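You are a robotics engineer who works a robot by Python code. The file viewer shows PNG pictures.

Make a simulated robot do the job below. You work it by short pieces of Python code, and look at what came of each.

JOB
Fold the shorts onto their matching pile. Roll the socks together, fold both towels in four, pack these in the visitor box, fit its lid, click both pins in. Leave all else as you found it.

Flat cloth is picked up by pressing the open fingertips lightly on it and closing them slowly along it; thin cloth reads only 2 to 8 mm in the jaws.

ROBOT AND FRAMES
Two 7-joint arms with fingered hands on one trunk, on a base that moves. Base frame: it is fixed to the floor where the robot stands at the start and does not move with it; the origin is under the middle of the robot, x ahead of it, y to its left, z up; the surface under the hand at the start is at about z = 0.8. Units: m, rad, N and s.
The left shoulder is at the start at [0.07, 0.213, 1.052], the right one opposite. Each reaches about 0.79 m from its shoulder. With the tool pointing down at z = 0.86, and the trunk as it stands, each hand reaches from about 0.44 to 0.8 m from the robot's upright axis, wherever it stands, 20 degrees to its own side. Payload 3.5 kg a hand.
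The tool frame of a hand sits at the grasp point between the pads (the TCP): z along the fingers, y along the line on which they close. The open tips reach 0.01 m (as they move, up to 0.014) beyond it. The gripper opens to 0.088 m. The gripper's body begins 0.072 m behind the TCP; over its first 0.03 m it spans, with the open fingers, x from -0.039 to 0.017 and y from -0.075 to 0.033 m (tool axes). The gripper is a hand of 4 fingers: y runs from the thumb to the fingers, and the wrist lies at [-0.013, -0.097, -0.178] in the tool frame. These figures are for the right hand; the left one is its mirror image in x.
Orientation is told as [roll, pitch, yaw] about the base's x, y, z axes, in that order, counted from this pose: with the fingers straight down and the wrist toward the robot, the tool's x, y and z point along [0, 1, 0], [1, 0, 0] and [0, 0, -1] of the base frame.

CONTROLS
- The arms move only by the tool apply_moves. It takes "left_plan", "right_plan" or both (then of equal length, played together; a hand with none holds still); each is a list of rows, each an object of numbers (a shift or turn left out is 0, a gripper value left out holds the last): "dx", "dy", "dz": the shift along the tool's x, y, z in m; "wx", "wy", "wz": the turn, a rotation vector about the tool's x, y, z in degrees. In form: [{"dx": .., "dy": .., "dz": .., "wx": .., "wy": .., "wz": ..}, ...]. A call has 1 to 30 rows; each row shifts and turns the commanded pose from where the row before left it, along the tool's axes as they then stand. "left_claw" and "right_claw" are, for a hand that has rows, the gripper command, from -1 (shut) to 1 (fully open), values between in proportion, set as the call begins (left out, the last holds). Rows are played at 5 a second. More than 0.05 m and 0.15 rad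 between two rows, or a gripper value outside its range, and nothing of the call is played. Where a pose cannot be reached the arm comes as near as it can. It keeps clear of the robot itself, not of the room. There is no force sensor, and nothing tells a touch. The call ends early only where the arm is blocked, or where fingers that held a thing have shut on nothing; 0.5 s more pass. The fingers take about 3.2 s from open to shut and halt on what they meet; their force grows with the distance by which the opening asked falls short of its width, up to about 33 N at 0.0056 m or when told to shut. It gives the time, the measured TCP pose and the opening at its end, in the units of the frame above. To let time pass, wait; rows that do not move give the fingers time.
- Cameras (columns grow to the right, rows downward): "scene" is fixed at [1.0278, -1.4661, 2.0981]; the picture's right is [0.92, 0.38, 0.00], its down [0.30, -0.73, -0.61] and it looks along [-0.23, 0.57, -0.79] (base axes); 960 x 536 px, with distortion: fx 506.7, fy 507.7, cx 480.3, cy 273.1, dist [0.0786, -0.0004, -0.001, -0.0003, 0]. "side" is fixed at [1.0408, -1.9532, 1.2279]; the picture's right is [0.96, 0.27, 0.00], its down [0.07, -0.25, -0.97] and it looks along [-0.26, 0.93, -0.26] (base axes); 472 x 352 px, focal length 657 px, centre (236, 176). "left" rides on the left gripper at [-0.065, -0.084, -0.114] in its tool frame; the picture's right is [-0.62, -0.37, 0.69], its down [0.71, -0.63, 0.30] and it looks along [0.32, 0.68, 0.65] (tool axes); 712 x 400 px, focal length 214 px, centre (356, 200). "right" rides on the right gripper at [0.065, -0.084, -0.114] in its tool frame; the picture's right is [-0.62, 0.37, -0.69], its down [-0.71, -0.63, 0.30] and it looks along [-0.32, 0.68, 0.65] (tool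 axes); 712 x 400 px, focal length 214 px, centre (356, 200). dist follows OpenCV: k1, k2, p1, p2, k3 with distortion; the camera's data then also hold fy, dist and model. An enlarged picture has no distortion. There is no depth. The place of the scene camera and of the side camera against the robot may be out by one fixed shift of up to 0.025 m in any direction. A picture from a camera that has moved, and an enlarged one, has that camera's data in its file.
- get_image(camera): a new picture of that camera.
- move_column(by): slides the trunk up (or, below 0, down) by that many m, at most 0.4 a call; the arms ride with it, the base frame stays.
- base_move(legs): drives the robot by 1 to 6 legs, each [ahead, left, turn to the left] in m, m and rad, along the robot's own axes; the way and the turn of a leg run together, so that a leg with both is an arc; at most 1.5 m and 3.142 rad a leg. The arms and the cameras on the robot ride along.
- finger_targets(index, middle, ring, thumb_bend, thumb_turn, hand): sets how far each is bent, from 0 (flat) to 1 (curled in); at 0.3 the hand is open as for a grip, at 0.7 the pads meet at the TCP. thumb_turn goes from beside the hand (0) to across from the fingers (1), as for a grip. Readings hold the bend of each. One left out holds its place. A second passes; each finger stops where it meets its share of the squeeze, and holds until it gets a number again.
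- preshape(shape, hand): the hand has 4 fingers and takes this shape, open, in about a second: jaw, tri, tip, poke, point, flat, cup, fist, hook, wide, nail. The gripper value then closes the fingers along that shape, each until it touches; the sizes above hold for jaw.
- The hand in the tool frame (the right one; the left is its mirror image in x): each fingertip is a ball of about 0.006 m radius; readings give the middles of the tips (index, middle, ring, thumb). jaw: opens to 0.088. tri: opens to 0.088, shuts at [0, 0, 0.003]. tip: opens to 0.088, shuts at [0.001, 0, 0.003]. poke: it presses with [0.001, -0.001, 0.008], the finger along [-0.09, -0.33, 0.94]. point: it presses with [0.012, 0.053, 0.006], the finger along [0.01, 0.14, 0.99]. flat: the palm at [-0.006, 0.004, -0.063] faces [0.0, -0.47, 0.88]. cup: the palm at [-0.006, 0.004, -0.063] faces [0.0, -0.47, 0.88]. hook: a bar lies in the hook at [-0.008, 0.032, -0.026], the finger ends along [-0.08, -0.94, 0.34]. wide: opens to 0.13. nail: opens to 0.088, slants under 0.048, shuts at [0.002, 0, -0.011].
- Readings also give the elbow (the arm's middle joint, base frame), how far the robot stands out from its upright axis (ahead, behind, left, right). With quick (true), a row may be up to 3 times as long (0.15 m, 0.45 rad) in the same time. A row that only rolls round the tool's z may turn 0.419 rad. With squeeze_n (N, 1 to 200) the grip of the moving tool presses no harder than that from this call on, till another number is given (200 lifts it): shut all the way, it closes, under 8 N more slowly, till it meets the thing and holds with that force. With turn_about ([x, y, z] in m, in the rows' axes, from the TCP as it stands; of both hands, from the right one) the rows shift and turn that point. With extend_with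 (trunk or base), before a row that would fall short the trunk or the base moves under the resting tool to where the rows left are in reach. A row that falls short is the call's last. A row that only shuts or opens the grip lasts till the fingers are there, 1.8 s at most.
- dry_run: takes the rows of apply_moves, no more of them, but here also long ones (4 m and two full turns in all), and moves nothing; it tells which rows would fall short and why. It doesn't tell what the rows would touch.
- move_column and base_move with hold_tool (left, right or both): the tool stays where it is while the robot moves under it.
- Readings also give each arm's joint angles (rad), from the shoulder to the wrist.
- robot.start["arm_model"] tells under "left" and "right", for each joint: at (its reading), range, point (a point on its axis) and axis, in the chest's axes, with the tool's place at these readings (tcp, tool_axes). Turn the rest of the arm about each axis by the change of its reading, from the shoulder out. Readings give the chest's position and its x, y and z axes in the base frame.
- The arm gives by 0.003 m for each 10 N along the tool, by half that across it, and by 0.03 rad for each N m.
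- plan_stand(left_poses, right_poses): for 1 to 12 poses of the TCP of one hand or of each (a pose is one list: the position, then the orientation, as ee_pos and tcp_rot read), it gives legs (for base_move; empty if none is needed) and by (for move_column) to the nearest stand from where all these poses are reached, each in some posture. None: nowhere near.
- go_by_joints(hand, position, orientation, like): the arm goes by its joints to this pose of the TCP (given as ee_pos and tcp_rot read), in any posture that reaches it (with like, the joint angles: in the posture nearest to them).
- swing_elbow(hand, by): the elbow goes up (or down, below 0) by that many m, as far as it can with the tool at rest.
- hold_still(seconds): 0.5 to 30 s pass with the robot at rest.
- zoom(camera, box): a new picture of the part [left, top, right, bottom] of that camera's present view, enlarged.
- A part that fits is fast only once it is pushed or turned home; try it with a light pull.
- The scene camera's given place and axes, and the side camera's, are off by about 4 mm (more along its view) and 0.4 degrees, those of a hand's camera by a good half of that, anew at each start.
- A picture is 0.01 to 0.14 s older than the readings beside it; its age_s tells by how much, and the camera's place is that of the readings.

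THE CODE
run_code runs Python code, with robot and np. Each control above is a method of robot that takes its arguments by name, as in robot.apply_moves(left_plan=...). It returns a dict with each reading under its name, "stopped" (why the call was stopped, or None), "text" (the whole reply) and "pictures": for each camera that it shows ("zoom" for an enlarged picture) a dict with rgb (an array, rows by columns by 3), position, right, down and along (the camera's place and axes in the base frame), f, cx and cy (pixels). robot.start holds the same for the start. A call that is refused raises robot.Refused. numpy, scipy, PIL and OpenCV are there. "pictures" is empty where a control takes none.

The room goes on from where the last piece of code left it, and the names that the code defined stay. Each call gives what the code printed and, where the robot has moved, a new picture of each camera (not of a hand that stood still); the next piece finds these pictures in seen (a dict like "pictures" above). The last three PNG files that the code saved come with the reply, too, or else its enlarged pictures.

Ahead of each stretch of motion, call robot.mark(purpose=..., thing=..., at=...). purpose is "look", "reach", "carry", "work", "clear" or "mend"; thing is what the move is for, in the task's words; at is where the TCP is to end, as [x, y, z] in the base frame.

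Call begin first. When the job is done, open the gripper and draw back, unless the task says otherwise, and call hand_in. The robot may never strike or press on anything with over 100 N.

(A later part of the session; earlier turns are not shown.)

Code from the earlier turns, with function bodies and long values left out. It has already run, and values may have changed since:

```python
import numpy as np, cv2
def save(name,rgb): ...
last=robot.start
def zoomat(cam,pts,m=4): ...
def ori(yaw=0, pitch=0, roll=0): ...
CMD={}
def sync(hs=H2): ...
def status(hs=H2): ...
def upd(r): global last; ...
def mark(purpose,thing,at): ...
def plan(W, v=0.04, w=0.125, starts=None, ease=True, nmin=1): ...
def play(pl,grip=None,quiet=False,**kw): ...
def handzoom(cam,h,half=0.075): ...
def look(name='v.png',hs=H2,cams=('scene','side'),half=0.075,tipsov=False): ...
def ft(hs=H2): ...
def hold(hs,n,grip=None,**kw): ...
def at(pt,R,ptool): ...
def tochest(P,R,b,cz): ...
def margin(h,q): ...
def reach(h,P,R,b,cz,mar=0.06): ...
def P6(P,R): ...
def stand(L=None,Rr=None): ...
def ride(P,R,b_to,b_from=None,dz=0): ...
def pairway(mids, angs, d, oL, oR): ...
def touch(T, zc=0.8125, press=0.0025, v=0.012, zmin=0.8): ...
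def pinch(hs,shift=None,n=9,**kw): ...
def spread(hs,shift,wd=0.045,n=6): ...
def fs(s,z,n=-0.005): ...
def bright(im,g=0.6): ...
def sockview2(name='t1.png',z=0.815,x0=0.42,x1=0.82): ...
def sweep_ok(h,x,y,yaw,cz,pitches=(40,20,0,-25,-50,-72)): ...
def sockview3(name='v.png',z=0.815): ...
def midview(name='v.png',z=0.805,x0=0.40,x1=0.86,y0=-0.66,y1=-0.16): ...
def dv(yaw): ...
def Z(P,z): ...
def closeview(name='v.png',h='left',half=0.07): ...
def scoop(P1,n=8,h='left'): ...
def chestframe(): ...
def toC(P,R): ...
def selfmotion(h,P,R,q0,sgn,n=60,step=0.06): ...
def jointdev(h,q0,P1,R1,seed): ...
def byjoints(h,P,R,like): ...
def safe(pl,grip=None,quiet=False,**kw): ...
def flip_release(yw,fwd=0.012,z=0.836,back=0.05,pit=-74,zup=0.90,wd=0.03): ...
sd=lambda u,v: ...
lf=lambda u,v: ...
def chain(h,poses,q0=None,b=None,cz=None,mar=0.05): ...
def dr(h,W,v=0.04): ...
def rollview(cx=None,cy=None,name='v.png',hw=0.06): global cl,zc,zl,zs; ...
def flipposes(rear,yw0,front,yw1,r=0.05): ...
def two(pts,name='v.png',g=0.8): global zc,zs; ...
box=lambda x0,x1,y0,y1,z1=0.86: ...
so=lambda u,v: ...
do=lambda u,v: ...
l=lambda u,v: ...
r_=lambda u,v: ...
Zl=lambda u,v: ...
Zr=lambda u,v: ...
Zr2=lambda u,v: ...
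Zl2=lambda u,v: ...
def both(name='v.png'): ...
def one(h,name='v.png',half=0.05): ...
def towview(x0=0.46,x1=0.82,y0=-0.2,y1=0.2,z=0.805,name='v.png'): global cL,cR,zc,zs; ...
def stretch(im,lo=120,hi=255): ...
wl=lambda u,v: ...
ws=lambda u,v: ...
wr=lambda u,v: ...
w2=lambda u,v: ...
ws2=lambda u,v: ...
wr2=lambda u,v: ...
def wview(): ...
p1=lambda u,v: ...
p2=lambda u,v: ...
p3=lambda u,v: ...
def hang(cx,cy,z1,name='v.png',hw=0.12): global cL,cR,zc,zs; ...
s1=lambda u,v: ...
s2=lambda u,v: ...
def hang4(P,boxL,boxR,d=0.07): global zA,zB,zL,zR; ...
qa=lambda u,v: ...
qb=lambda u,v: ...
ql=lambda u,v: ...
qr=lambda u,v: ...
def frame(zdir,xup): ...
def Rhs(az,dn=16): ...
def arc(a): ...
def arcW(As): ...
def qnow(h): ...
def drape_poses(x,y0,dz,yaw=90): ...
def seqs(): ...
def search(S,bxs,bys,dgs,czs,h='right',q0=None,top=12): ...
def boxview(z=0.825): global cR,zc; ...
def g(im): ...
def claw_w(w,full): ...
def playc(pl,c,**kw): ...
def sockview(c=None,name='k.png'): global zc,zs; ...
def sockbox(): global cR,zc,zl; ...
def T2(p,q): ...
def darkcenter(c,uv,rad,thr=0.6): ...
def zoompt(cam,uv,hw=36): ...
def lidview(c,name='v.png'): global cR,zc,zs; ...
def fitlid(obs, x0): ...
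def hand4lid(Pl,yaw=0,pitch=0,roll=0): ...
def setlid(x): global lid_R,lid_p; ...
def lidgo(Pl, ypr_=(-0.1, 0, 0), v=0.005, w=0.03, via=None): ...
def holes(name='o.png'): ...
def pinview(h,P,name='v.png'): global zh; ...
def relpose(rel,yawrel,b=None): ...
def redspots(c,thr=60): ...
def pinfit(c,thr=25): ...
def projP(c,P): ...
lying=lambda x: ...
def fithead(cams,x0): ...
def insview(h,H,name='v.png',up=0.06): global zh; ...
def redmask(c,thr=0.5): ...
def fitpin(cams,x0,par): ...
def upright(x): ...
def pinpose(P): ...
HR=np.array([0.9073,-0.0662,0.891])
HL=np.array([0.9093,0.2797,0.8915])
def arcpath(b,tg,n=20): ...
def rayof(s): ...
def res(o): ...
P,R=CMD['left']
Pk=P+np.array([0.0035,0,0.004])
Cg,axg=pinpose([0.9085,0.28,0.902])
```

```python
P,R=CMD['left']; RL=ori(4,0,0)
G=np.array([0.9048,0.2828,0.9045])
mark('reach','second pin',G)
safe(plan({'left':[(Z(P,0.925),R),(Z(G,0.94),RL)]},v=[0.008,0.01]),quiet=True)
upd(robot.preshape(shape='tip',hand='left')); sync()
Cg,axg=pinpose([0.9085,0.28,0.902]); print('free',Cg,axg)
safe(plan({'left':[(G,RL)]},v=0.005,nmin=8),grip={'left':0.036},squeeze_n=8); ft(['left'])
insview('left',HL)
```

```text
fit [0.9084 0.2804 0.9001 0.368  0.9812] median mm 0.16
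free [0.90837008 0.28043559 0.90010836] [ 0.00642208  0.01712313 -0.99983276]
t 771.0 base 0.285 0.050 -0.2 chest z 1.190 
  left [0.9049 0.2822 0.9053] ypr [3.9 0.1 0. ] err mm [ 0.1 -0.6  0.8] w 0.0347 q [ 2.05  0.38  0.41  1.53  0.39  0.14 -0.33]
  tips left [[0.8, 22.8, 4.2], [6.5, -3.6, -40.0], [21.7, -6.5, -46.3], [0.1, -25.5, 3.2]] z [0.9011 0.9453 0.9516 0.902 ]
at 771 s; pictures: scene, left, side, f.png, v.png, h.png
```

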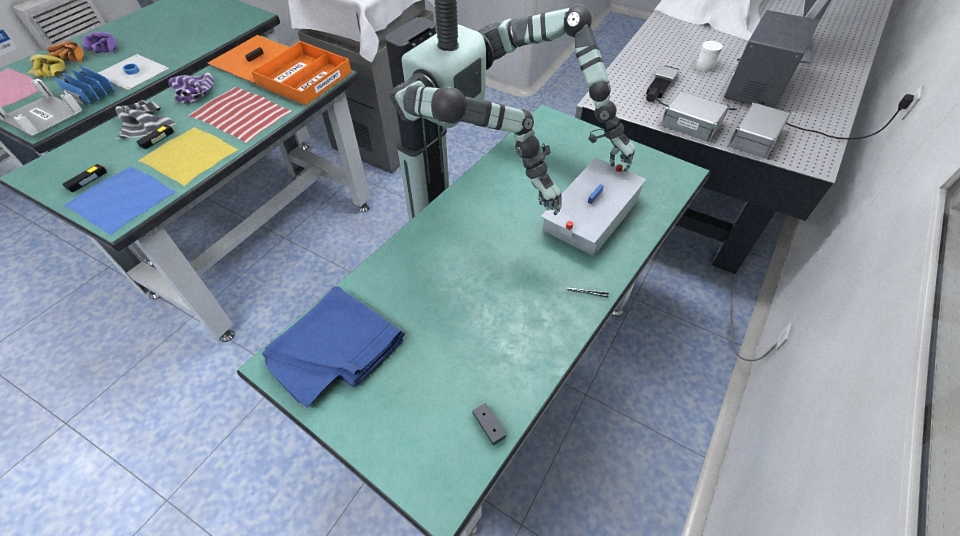

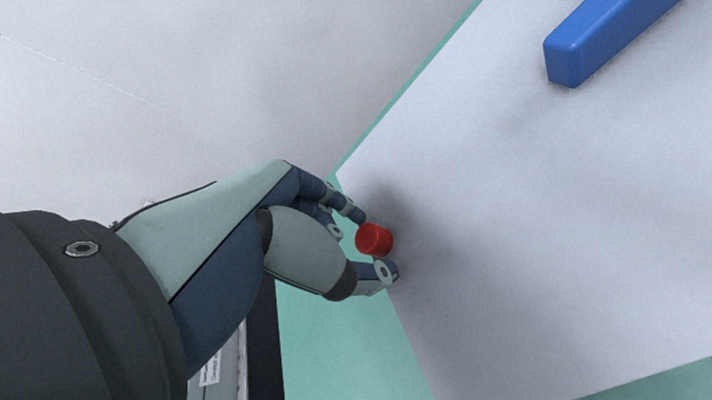

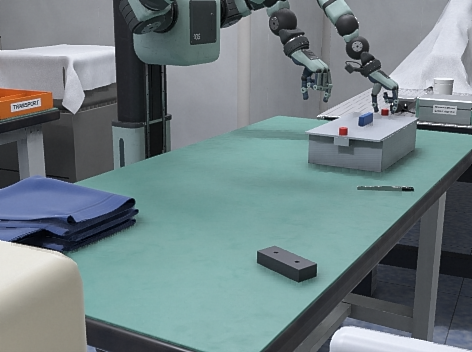

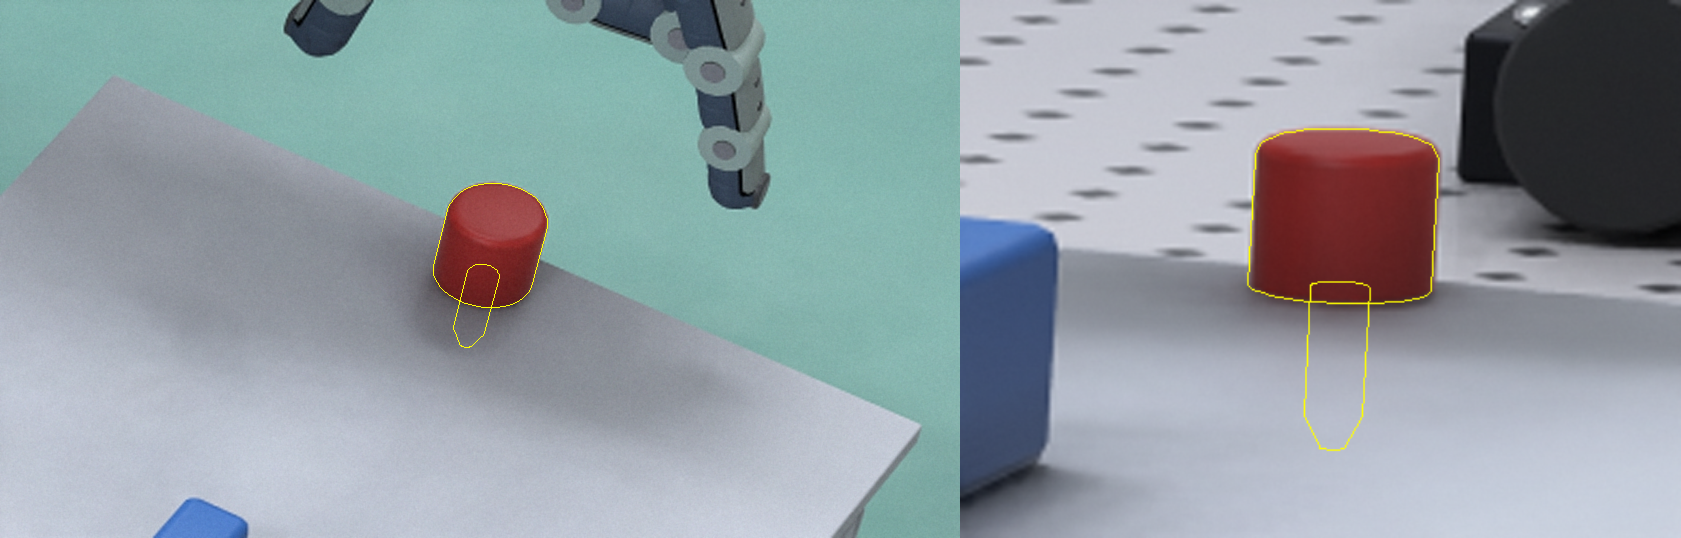

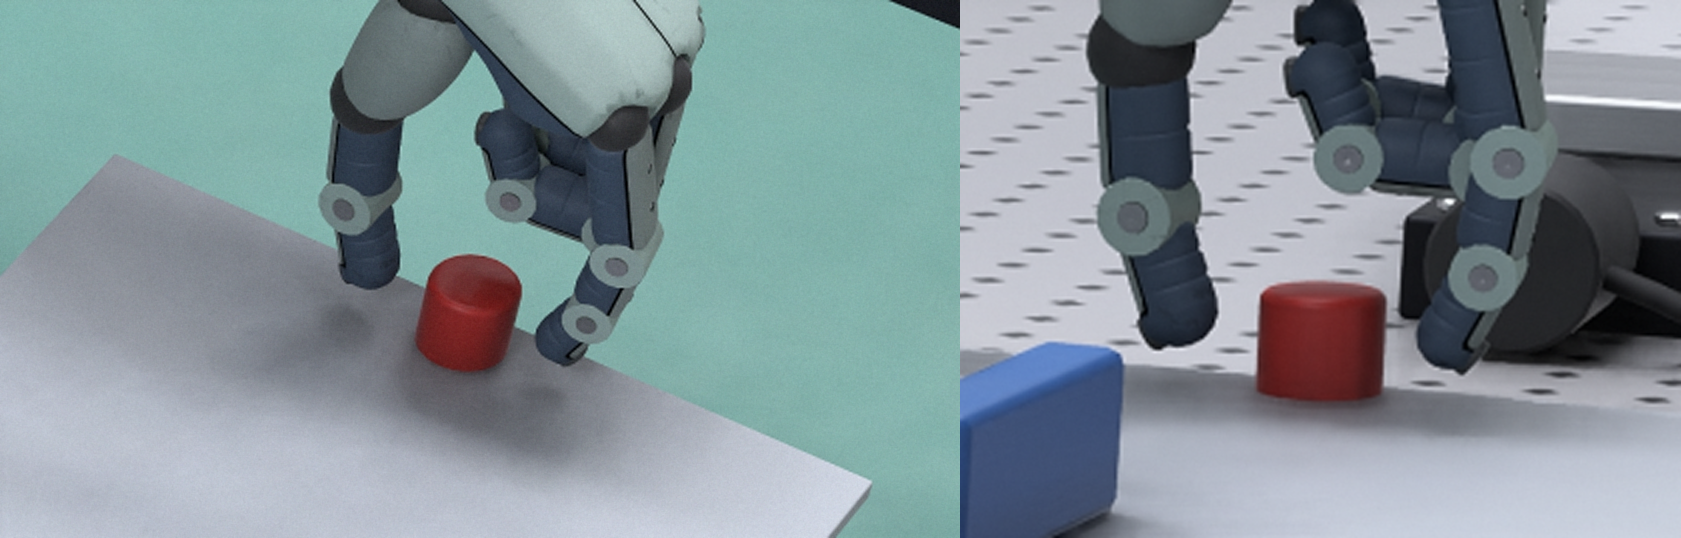

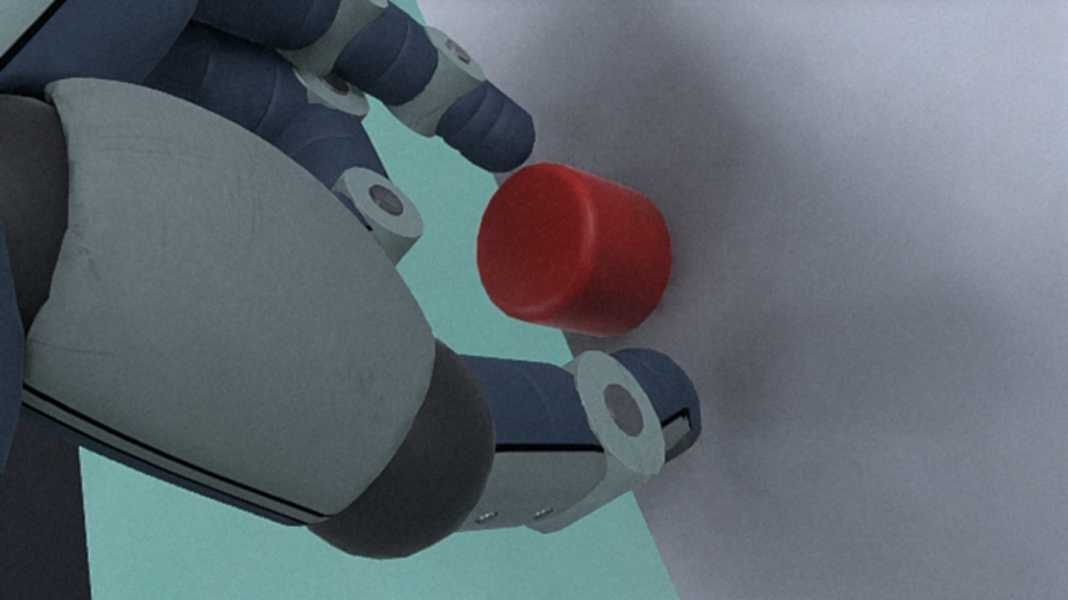

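```python
mark('work','second pin',G+np.array([0,0,0.005]))
hold(['left'],2,grip={'left':0.0},squeeze_n=3)
play(plan({'left':[(G+np.array([0,0,0.005]),RL)]},v=0.0017)); ft(['left'])
Cg,axg=pinpose([0.9085,0.28,0.902]); print(Cg,axg)
insview('left',HL)
```

```text
t 772.6 base 0.285 0.050 -0.2 chest z 1.190 
  left [0.9052 0.2828 0.9051] ypr [3.9 0.1 0. ] err mm [ 0.4 -0.   0.6] w 0.0160 q [ 2.05  0.38  0.41  1.53  0.39  0.14 -0.33]
t 773.6 base 0.285 0.050 -0.2 chest z 1.190 
  left [0.904  0.2825 0.9079] ypr [ 3.9 -0.   0. ] err mm [-0.8 -0.3 -1.6] w 0.0155 q [ 2.06  0.38  0.41  1.54  0.39  0.13 -0.33]
  tips left [[0.4, 13.8, 4.1], [6.8, -2.7, -44.3], [21.1, -5.3, -50.3], [0.4, -15.8, 2.9]] z [0.9038 0.9522 0.9582 0.905 ]
fit [0.9063 0.2803 0.9018 0.4919 0.1549] median mm 0.28
[0.90630652 0.28025275 0.90179221] [ 0.00858595  0.00270413 -0.99995948]
at 774 s; pictures: scene, left, side, f.png, v.png, h.png
```

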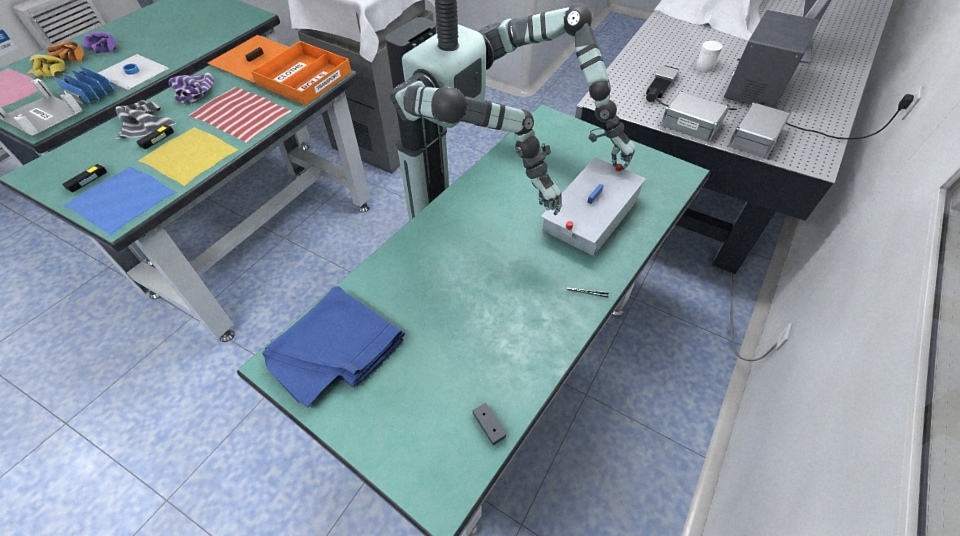

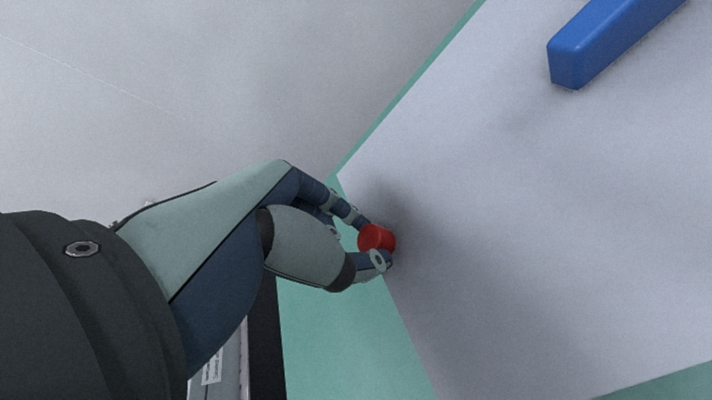

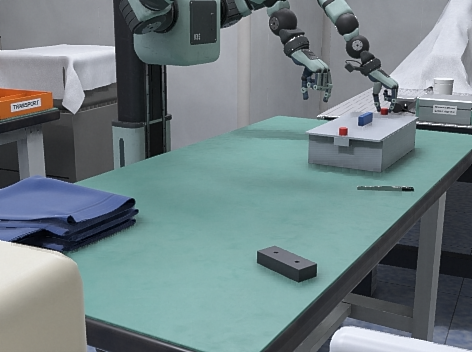

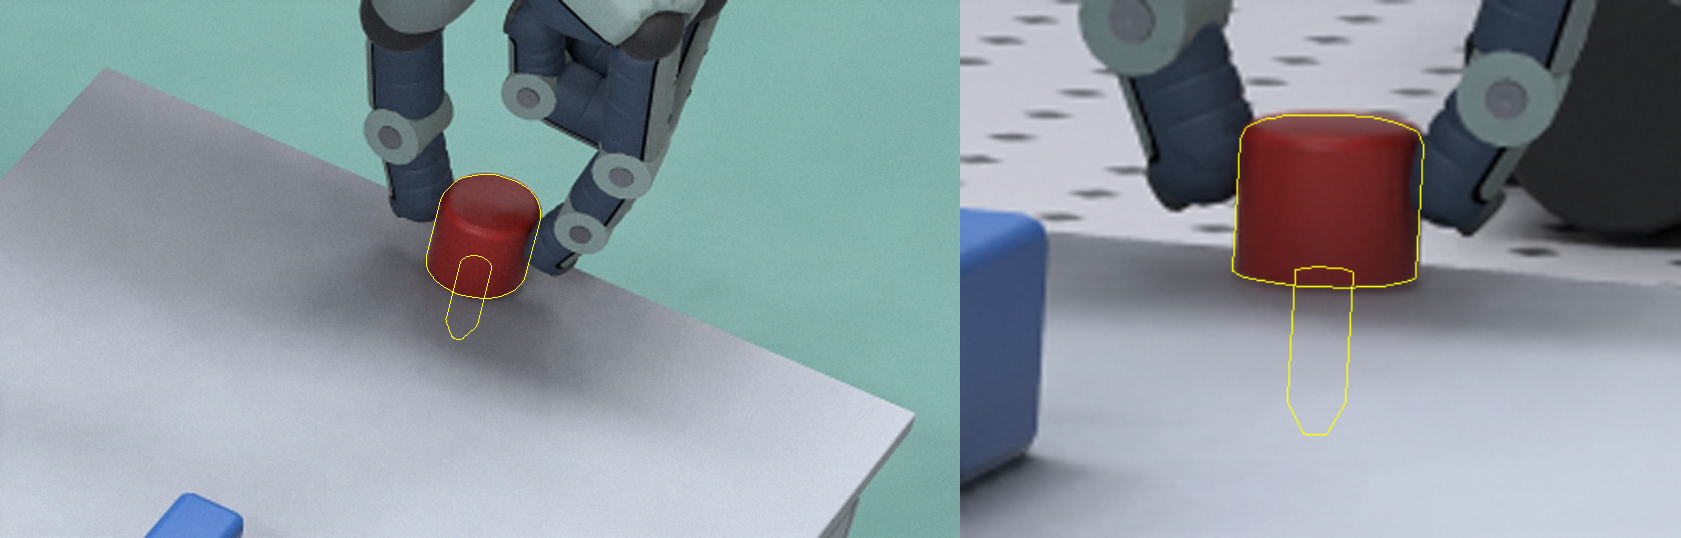

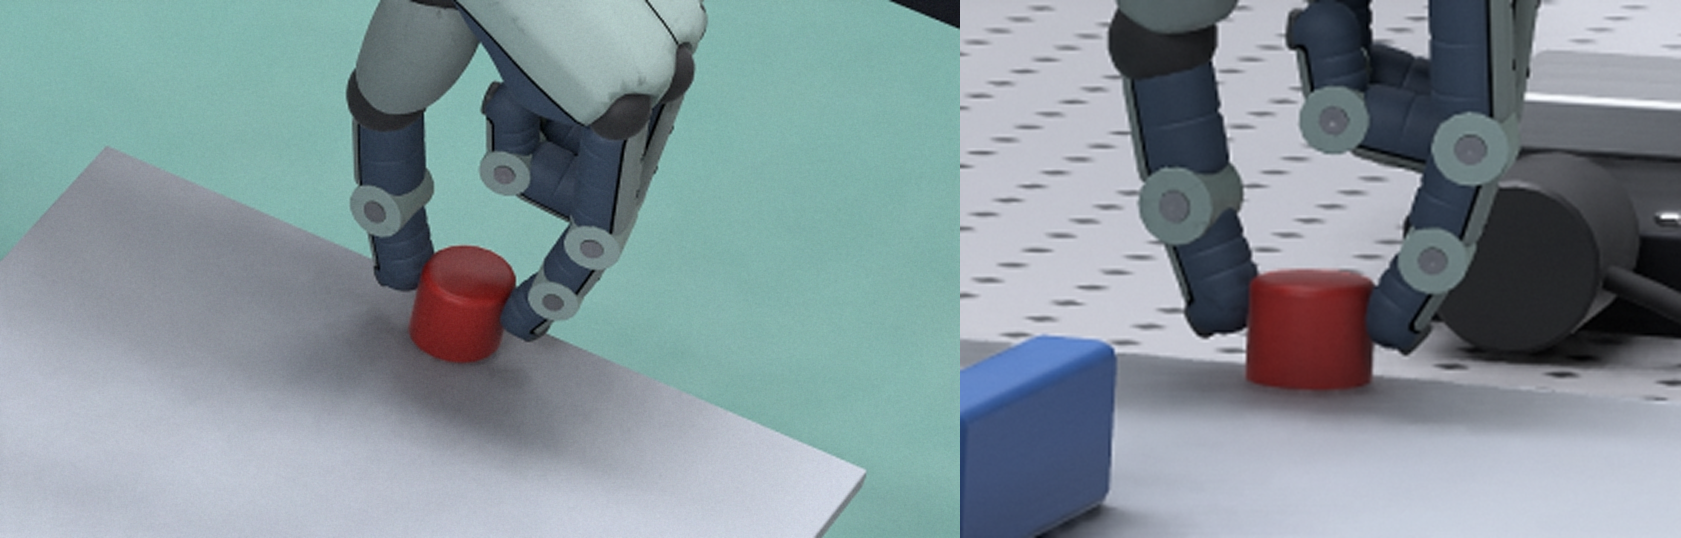

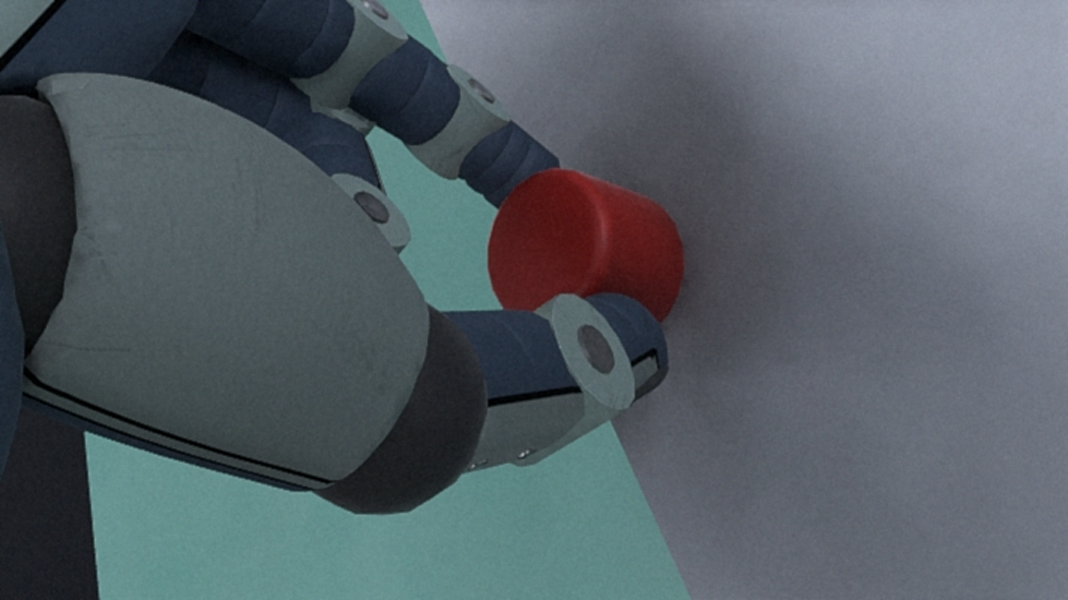

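```python
pts=[[x,y,z] for x in(0.99,1.02) for y in (0.17,0.30) for z in (0.795,0.90)]
za=zoomat('side',pts,m=0)
mark('clear','second pin',[0.80,0.30,1.0])
play(plan({'left':[(G,RL)]},v=0.0025),quiet=True)
zb=zoomat('side',pts,m=0)
save('cmp.png',np.hstack([cv2.resize(za['rgb'],None,fx=1.7,fy=1.7),cv2.resize(zb['rgb'],None,fx=1.7,fy=1.7)]))
hold(['left'],2,grip={'left':0.05},squeeze_n=30,quiet=True); print(last['left_grip_width'])
```

```text
0.0497
at 777 s; pictures: scene, left, side, cmp.png
```

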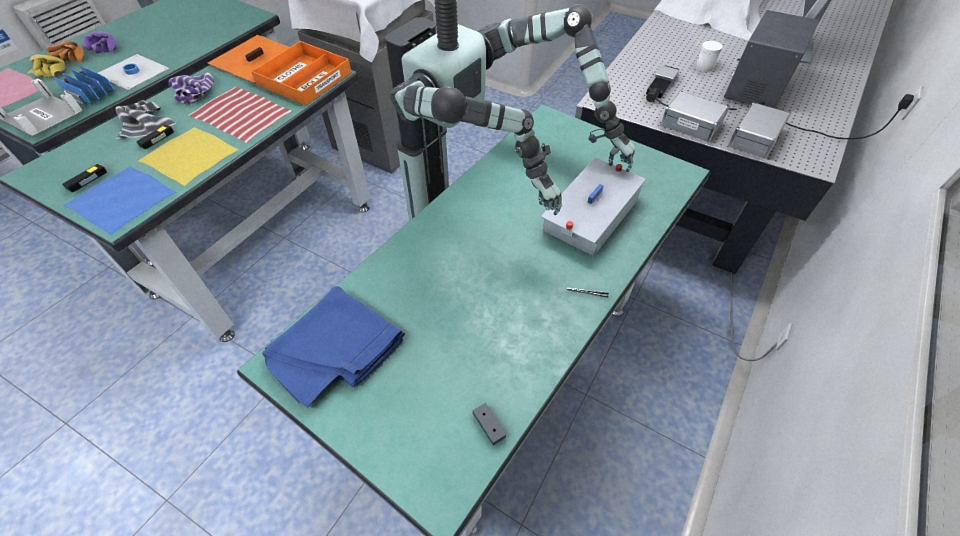

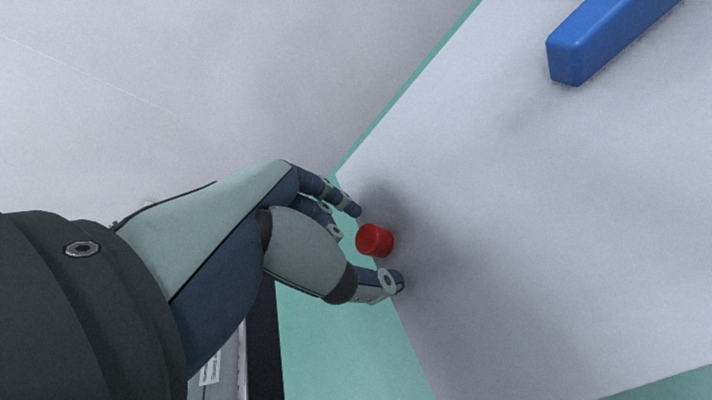

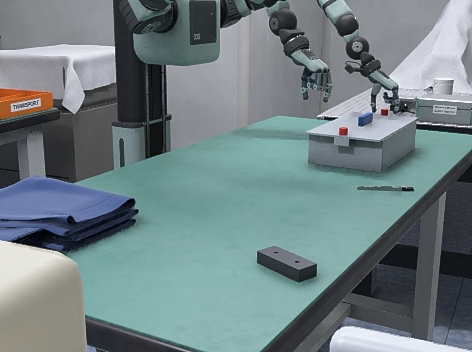

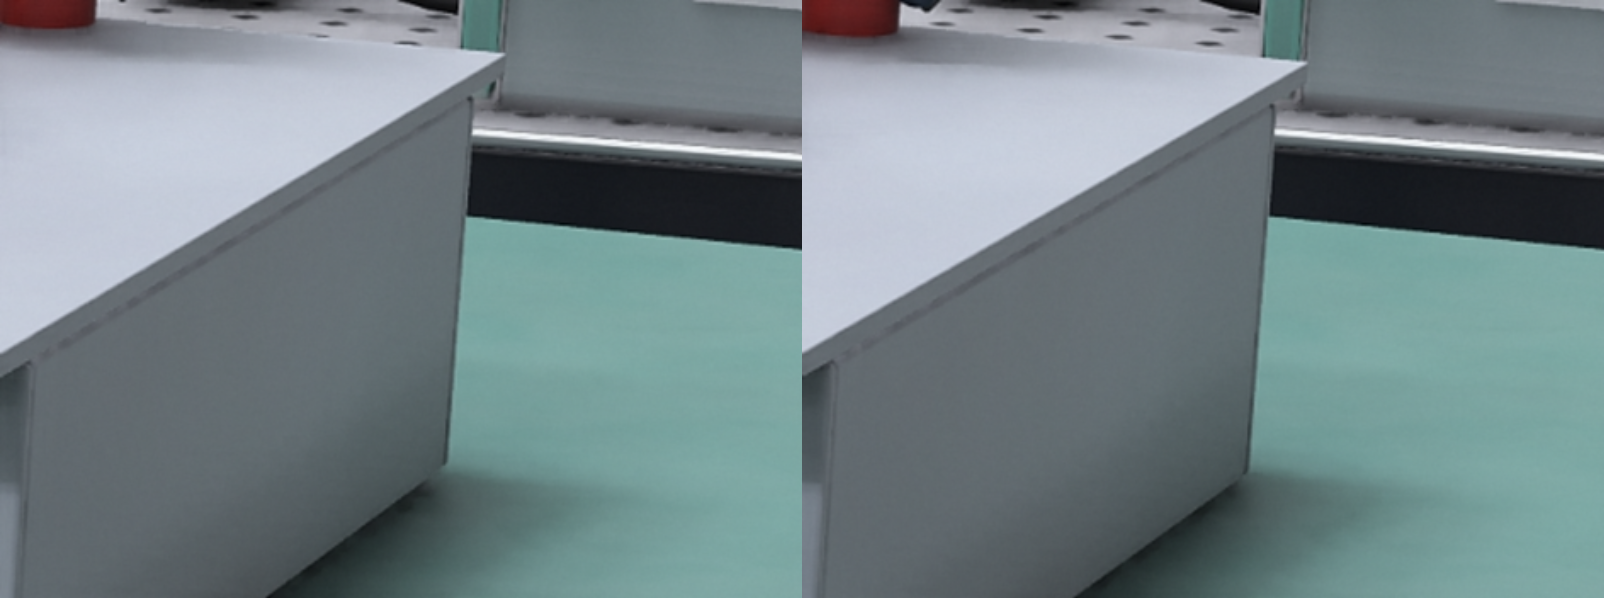

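```python
Pl=np.array([0.80,0.31,1.0])
mark('clear','second pin',Pl)
safe(plan({'left':[(Z(G,0.94),RL),(Pl,RL)]},v=[0.012,0.035]),grip={'left':0.088})
CR,aR=pinpose([0.9085,-0.067,0.901]); CL,aL=pinpose([0.907,0.280,0.900]); print(CR,aR,CL,aL)
ims=[]
for Cc in (CR,CL):
    pts=[[Cc[0]+dx,Cc[1]+dy,Cc[2]+dz] for dx in(-0.02,0.02) for dy in(-0.005,0.005) for dz in(-0.018,0.012)]
    z=zoomat('side',pts,m=0); im=cv2.resize(z['rgb'],None,fx=1.8,fy=1.8,interpolation=cv2.INTER_CUBIC); ims.append(im)
save('cmp.png',np.hstack(ims))
```

```text
t 778.7 base 0.285 0.050 -0.2 chest z 1.190 
  left [0.7996 0.3095 1.    ] ypr [ 3.9  0.1 -0.2] err mm [-0.4 -0.5  0. ] w 0.0827 q [ 2.54  0.6   0.32  2.06  0.54  0.19 -0.32]
fit [ 0.9087 -0.0665  0.9011 -0.8974  2.2917] median mm 0.21
fit [ 0.9067  0.2808  0.9003 -0.2515  1.3169] median mm 0.17
[ 0.9086609  -0.0665489   0.90105968] [-0.01564935  0.03998235 -0.99907783] [0.90673248 0.28084258 0.90028602] [-0.00438848  0.02298247 -0.99972624]
at 779 s; pictures: scene, left, side, f.png, cmp.png
```

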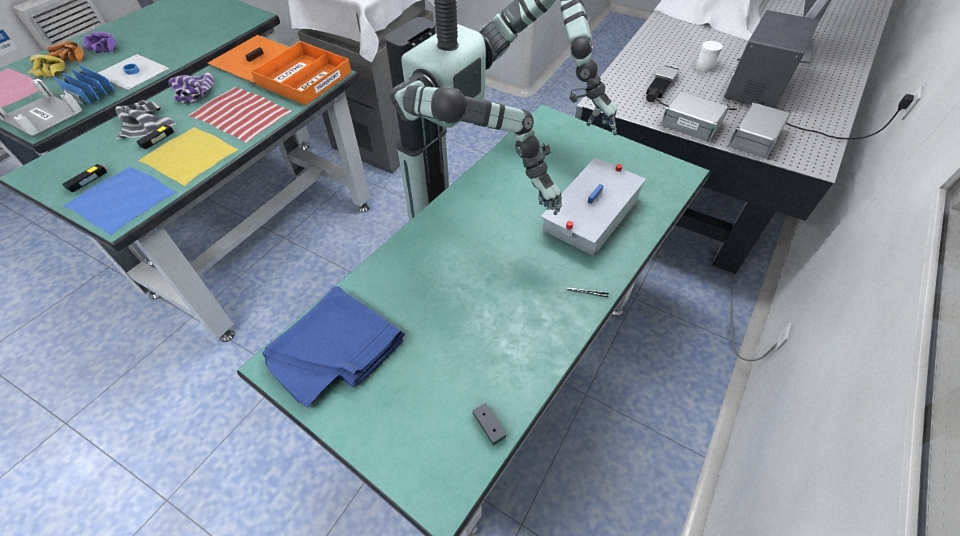

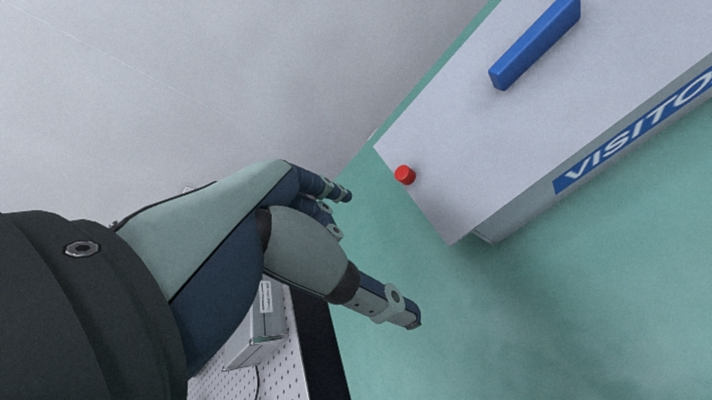

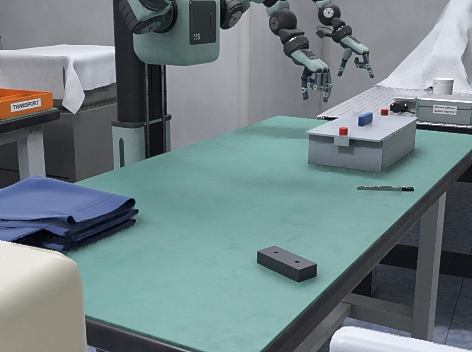

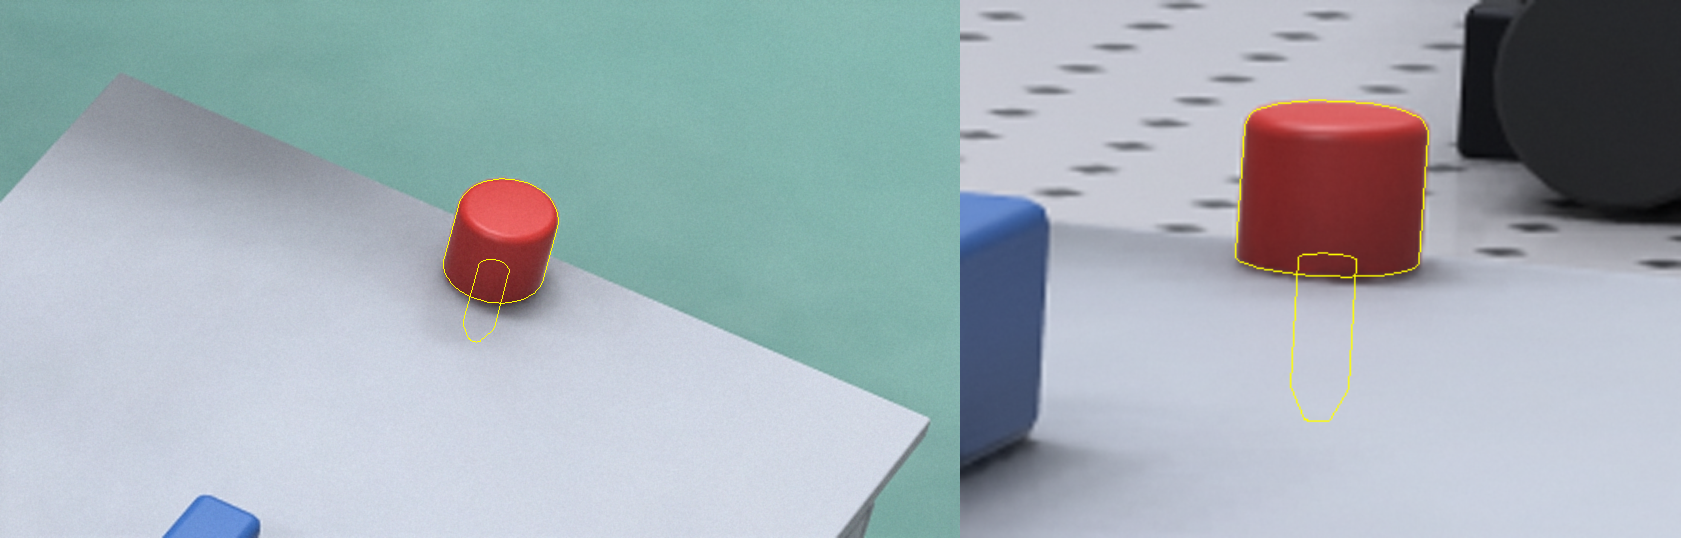

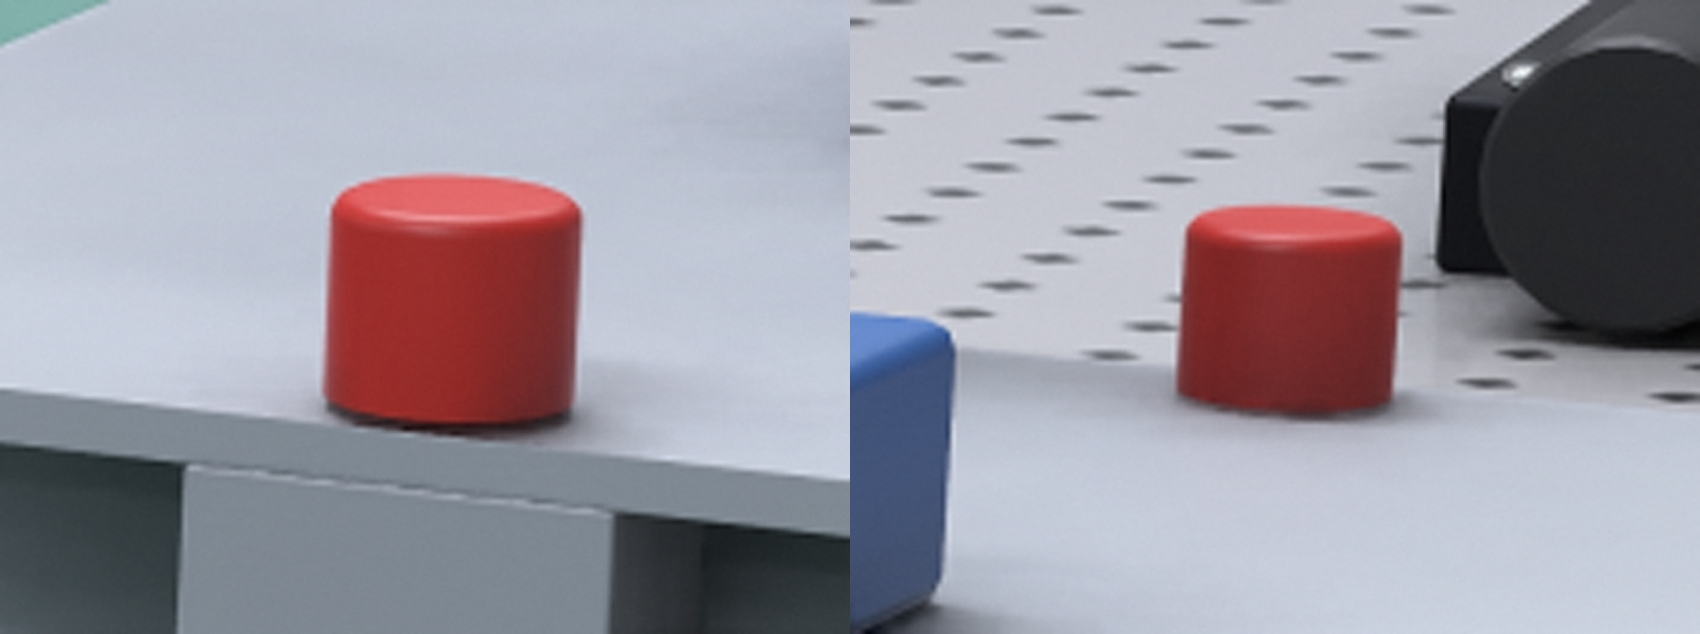

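```python
Rp=ori(-10,19,5); Pq=np.array([0.9036,-0.0712,0.0])
mark('reach','pin',Z(Pq,0.925))
upd(robot.preshape(shape='poke',hand='right')); sync()
safe(plan({'right':[(Z(Pq,0.945),Rp),(Z(Pq,0.924),Rp)]},v=[0.018,0.007]),squeeze_n=30); ft(['right'])
insview('right',HR)
```

```text
t 782.6 base 0.285 0.050 -0.2 chest z 1.190 
  right [ 0.9038 -0.0706  0.9239] ypr [-10.   19.1   5.2] err mm [ 0.2  0.6 -0.1] w 0.0000 q [ 1.91  0.28  0.77  1.68  0.7   0.73 -0.06]
  tips right [[1.9, 1.3, 2.8], [-6.9, -2.9, -38.7], [-20.9, -6.3, -45.9], [5.5, -2.2, -34.8]] z [0.9219 0.9588 0.9632 0.9564]
at 783 s; pictures: scene, right, side, v.png, h.png
```

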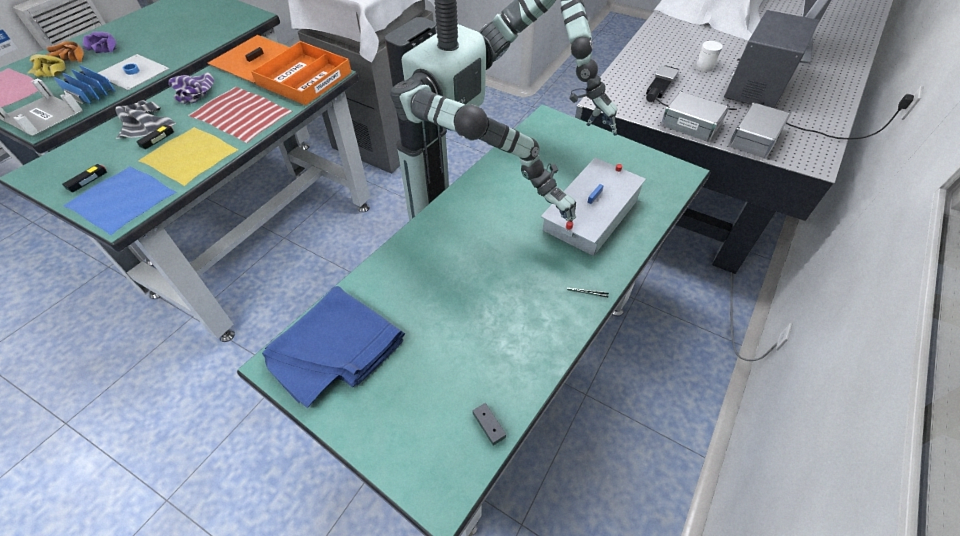

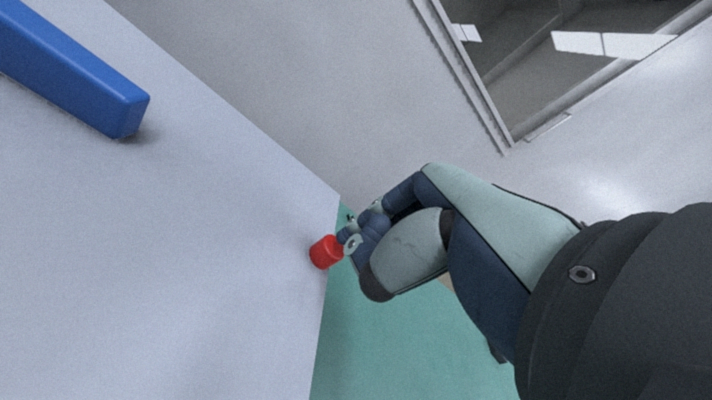

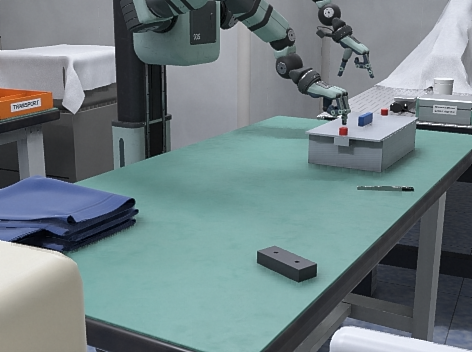

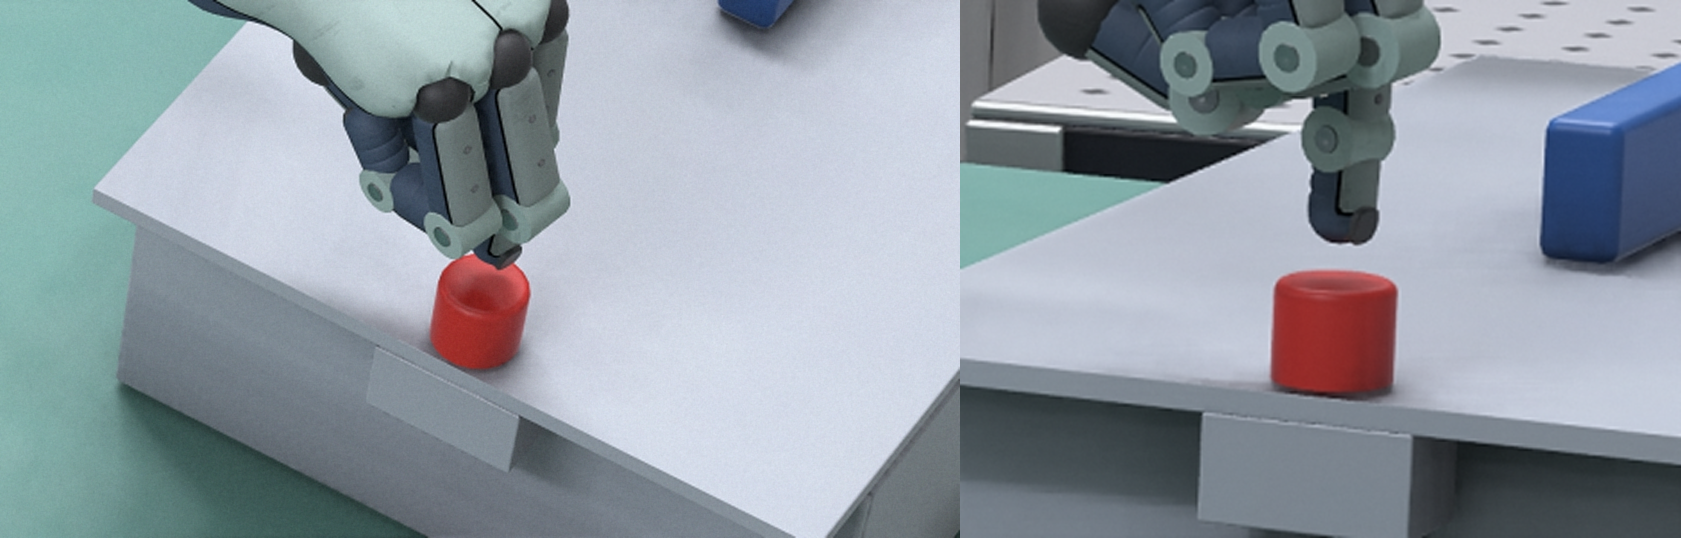

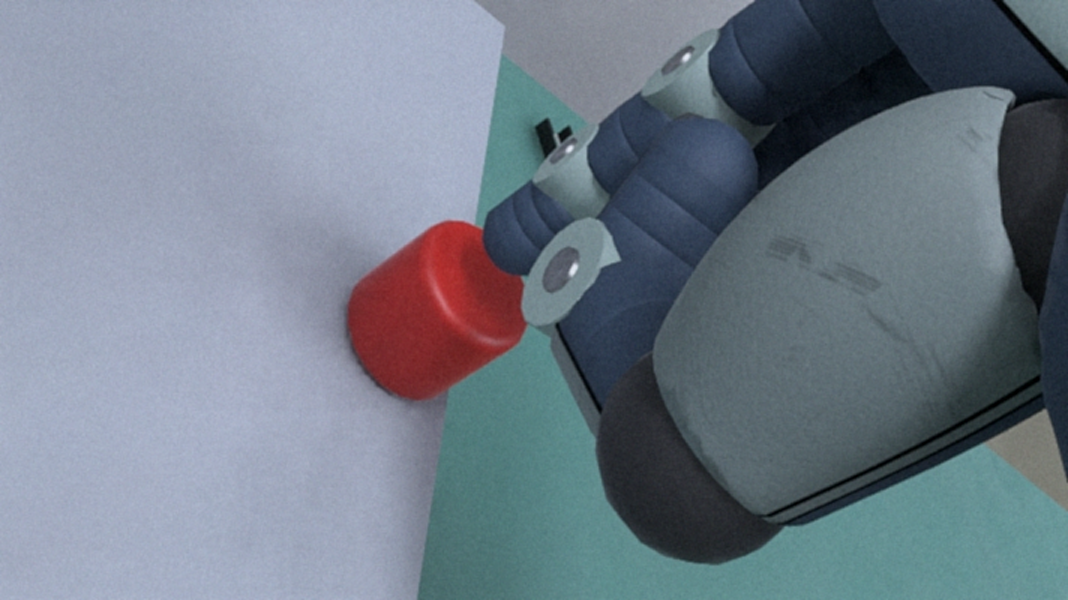

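```python
P,R=CMD['right']
Pa=Z(P+np.array([-0.0008,0,0]),0.9175); Pb=Z(P+np.array([-0.004,0.0005,0]),0.909)
mark('work','pin',Pb)
safe(plan({'right':[(Pa,R),(Pb,R)]},v=[0.004,0.002])); ft(['right'])
C,ax=pinpose([0.9085,-0.067,0.901]); print(C,ax)
```

```text
t 784.6 base 0.285 0.050 -0.2 chest z 1.190 
  right [ 0.901  -0.0703  0.9153] ypr [-10.1  19.7   5.4] err mm [1.4 0.4 6.3] w 0.0000 q [ 1.88  0.27  0.76  1.68  0.68  0.76 -0.06]
  tips right [[1.9, 1.3, 2.8], [-6.9, -2.9, -38.7], [-20.9, -6.3, -45.9], [5.5, -2.2, -34.8]] z [0.9133 0.95   0.9543 0.9477]
fit [ 0.9088 -0.0665  0.9     0.4038 -0.29  ] median mm 0.3
[ 0.90879987 -0.06654908  0.89999197] [ 0.0070468  -0.0050608  -0.99996236]
at 785 s; pictures: scene, right, side, f.png
```

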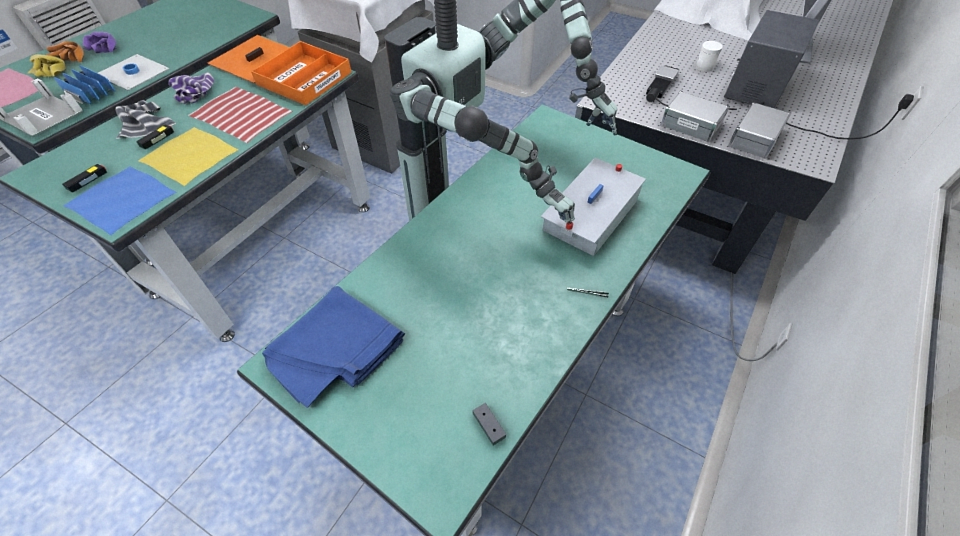

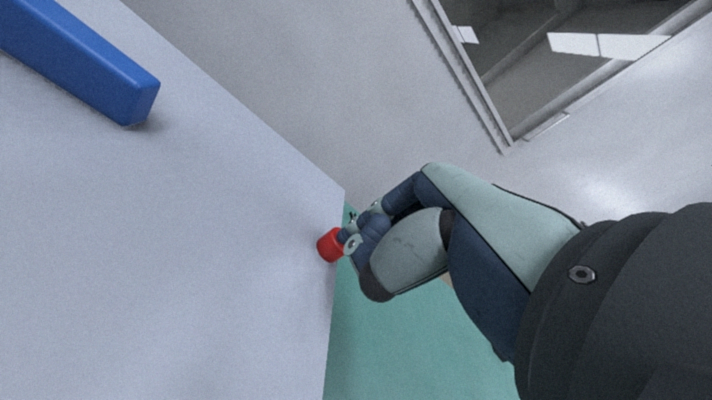

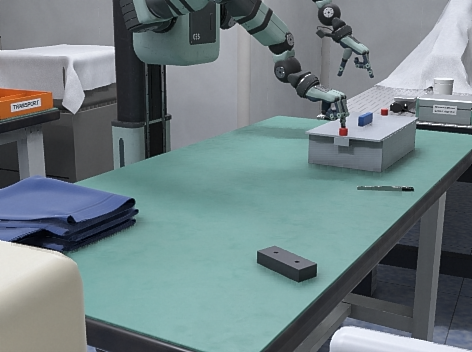

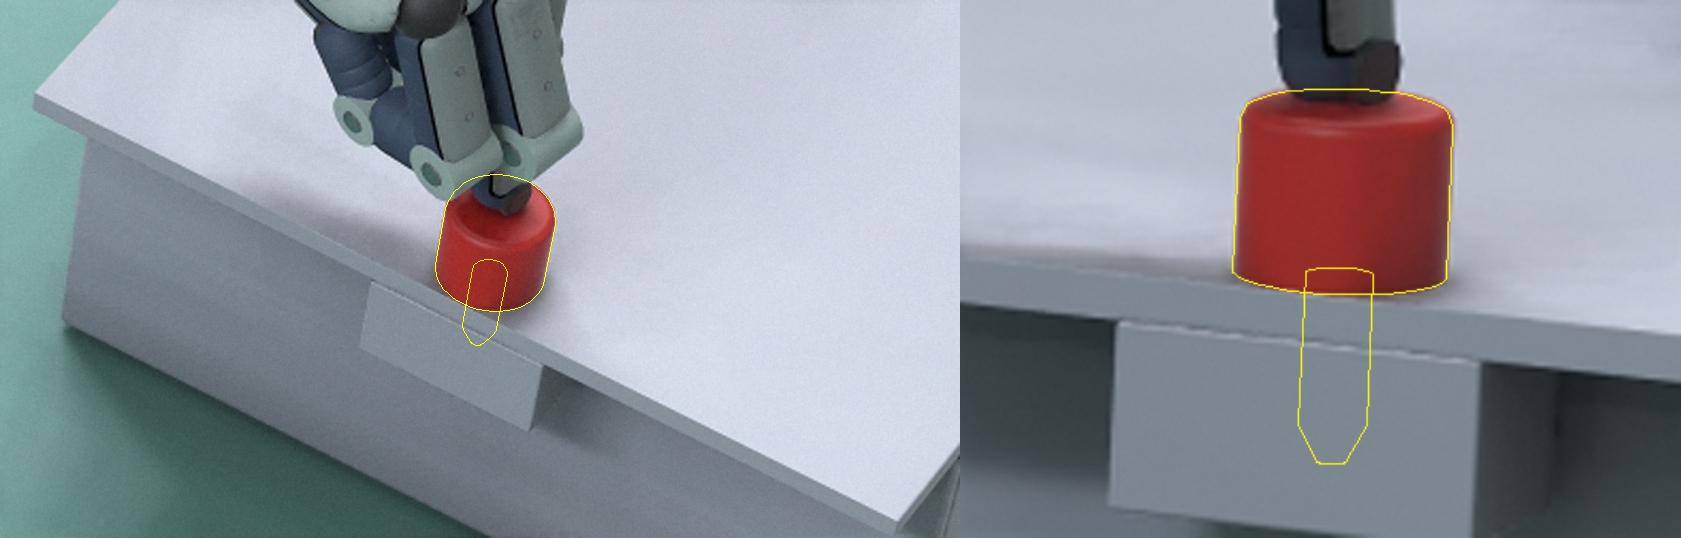

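```python
P,R=CMD['right']; Pr=np.array([0.78,-0.20,1.0])
mark('clear','pin',Pr)
safe(plan({'right':[(Z(P,0.93),R),(Pr,ori(-10,10,0))]},v=[0.01,0.035]),quiet=True)
upd(robot.preshape(shape='jaw',hand='right')); sync(); status()
CR,aR=pinpose([0.9085,-0.067,0.900]); CL,aL=pinpose([0.907,0.280,0.900]); print(CR,aR,CL,aL)
two([[x,y,z] for x in(0.79,1.03) for y in(-0.09,0.30) for z in(0.80,0.93)],'box.png')
two([[x,y,z] for x in(0.41,0.76) for y in(-1.02,-0.62) for z in(0.80,0.88)],'pile.png')
```

```text
t 787.8 base 0.285 0.050 -0.2 chest z 1.190 
  left [0.7997 0.3093 0.9999] ypr [ 3.9 -0.  -0.1] err mm [0. 0. 0.] w 0.0827 q [ 2.53  0.6   0.32  2.06  0.54  0.19 -0.32]
  right [ 0.7798 -0.1998  1.    ] ypr [-9.8  9.9  0.1] err mm [0. 0. 0.] w 0.0812 q [ 2.34  0.79  0.71  2.25  0.95  0.57 -0.14]
fit [ 0.9087 -0.0664  0.9     0.3329  0.1049] median mm 0.18
fit [ 0.9067  0.2809  0.9003 -0.2567  1.3697] median mm 0.18
[ 0.90865761 -0.06642297  0.90001028] [ 0.00580955  0.00183062 -0.99998145] [0.90672754 0.280852   0.90028052] [-0.00447927  0.02390334 -0.99970424]
at 791 s; pictures: scene, right, side, f.png, box.png, pile.png
```

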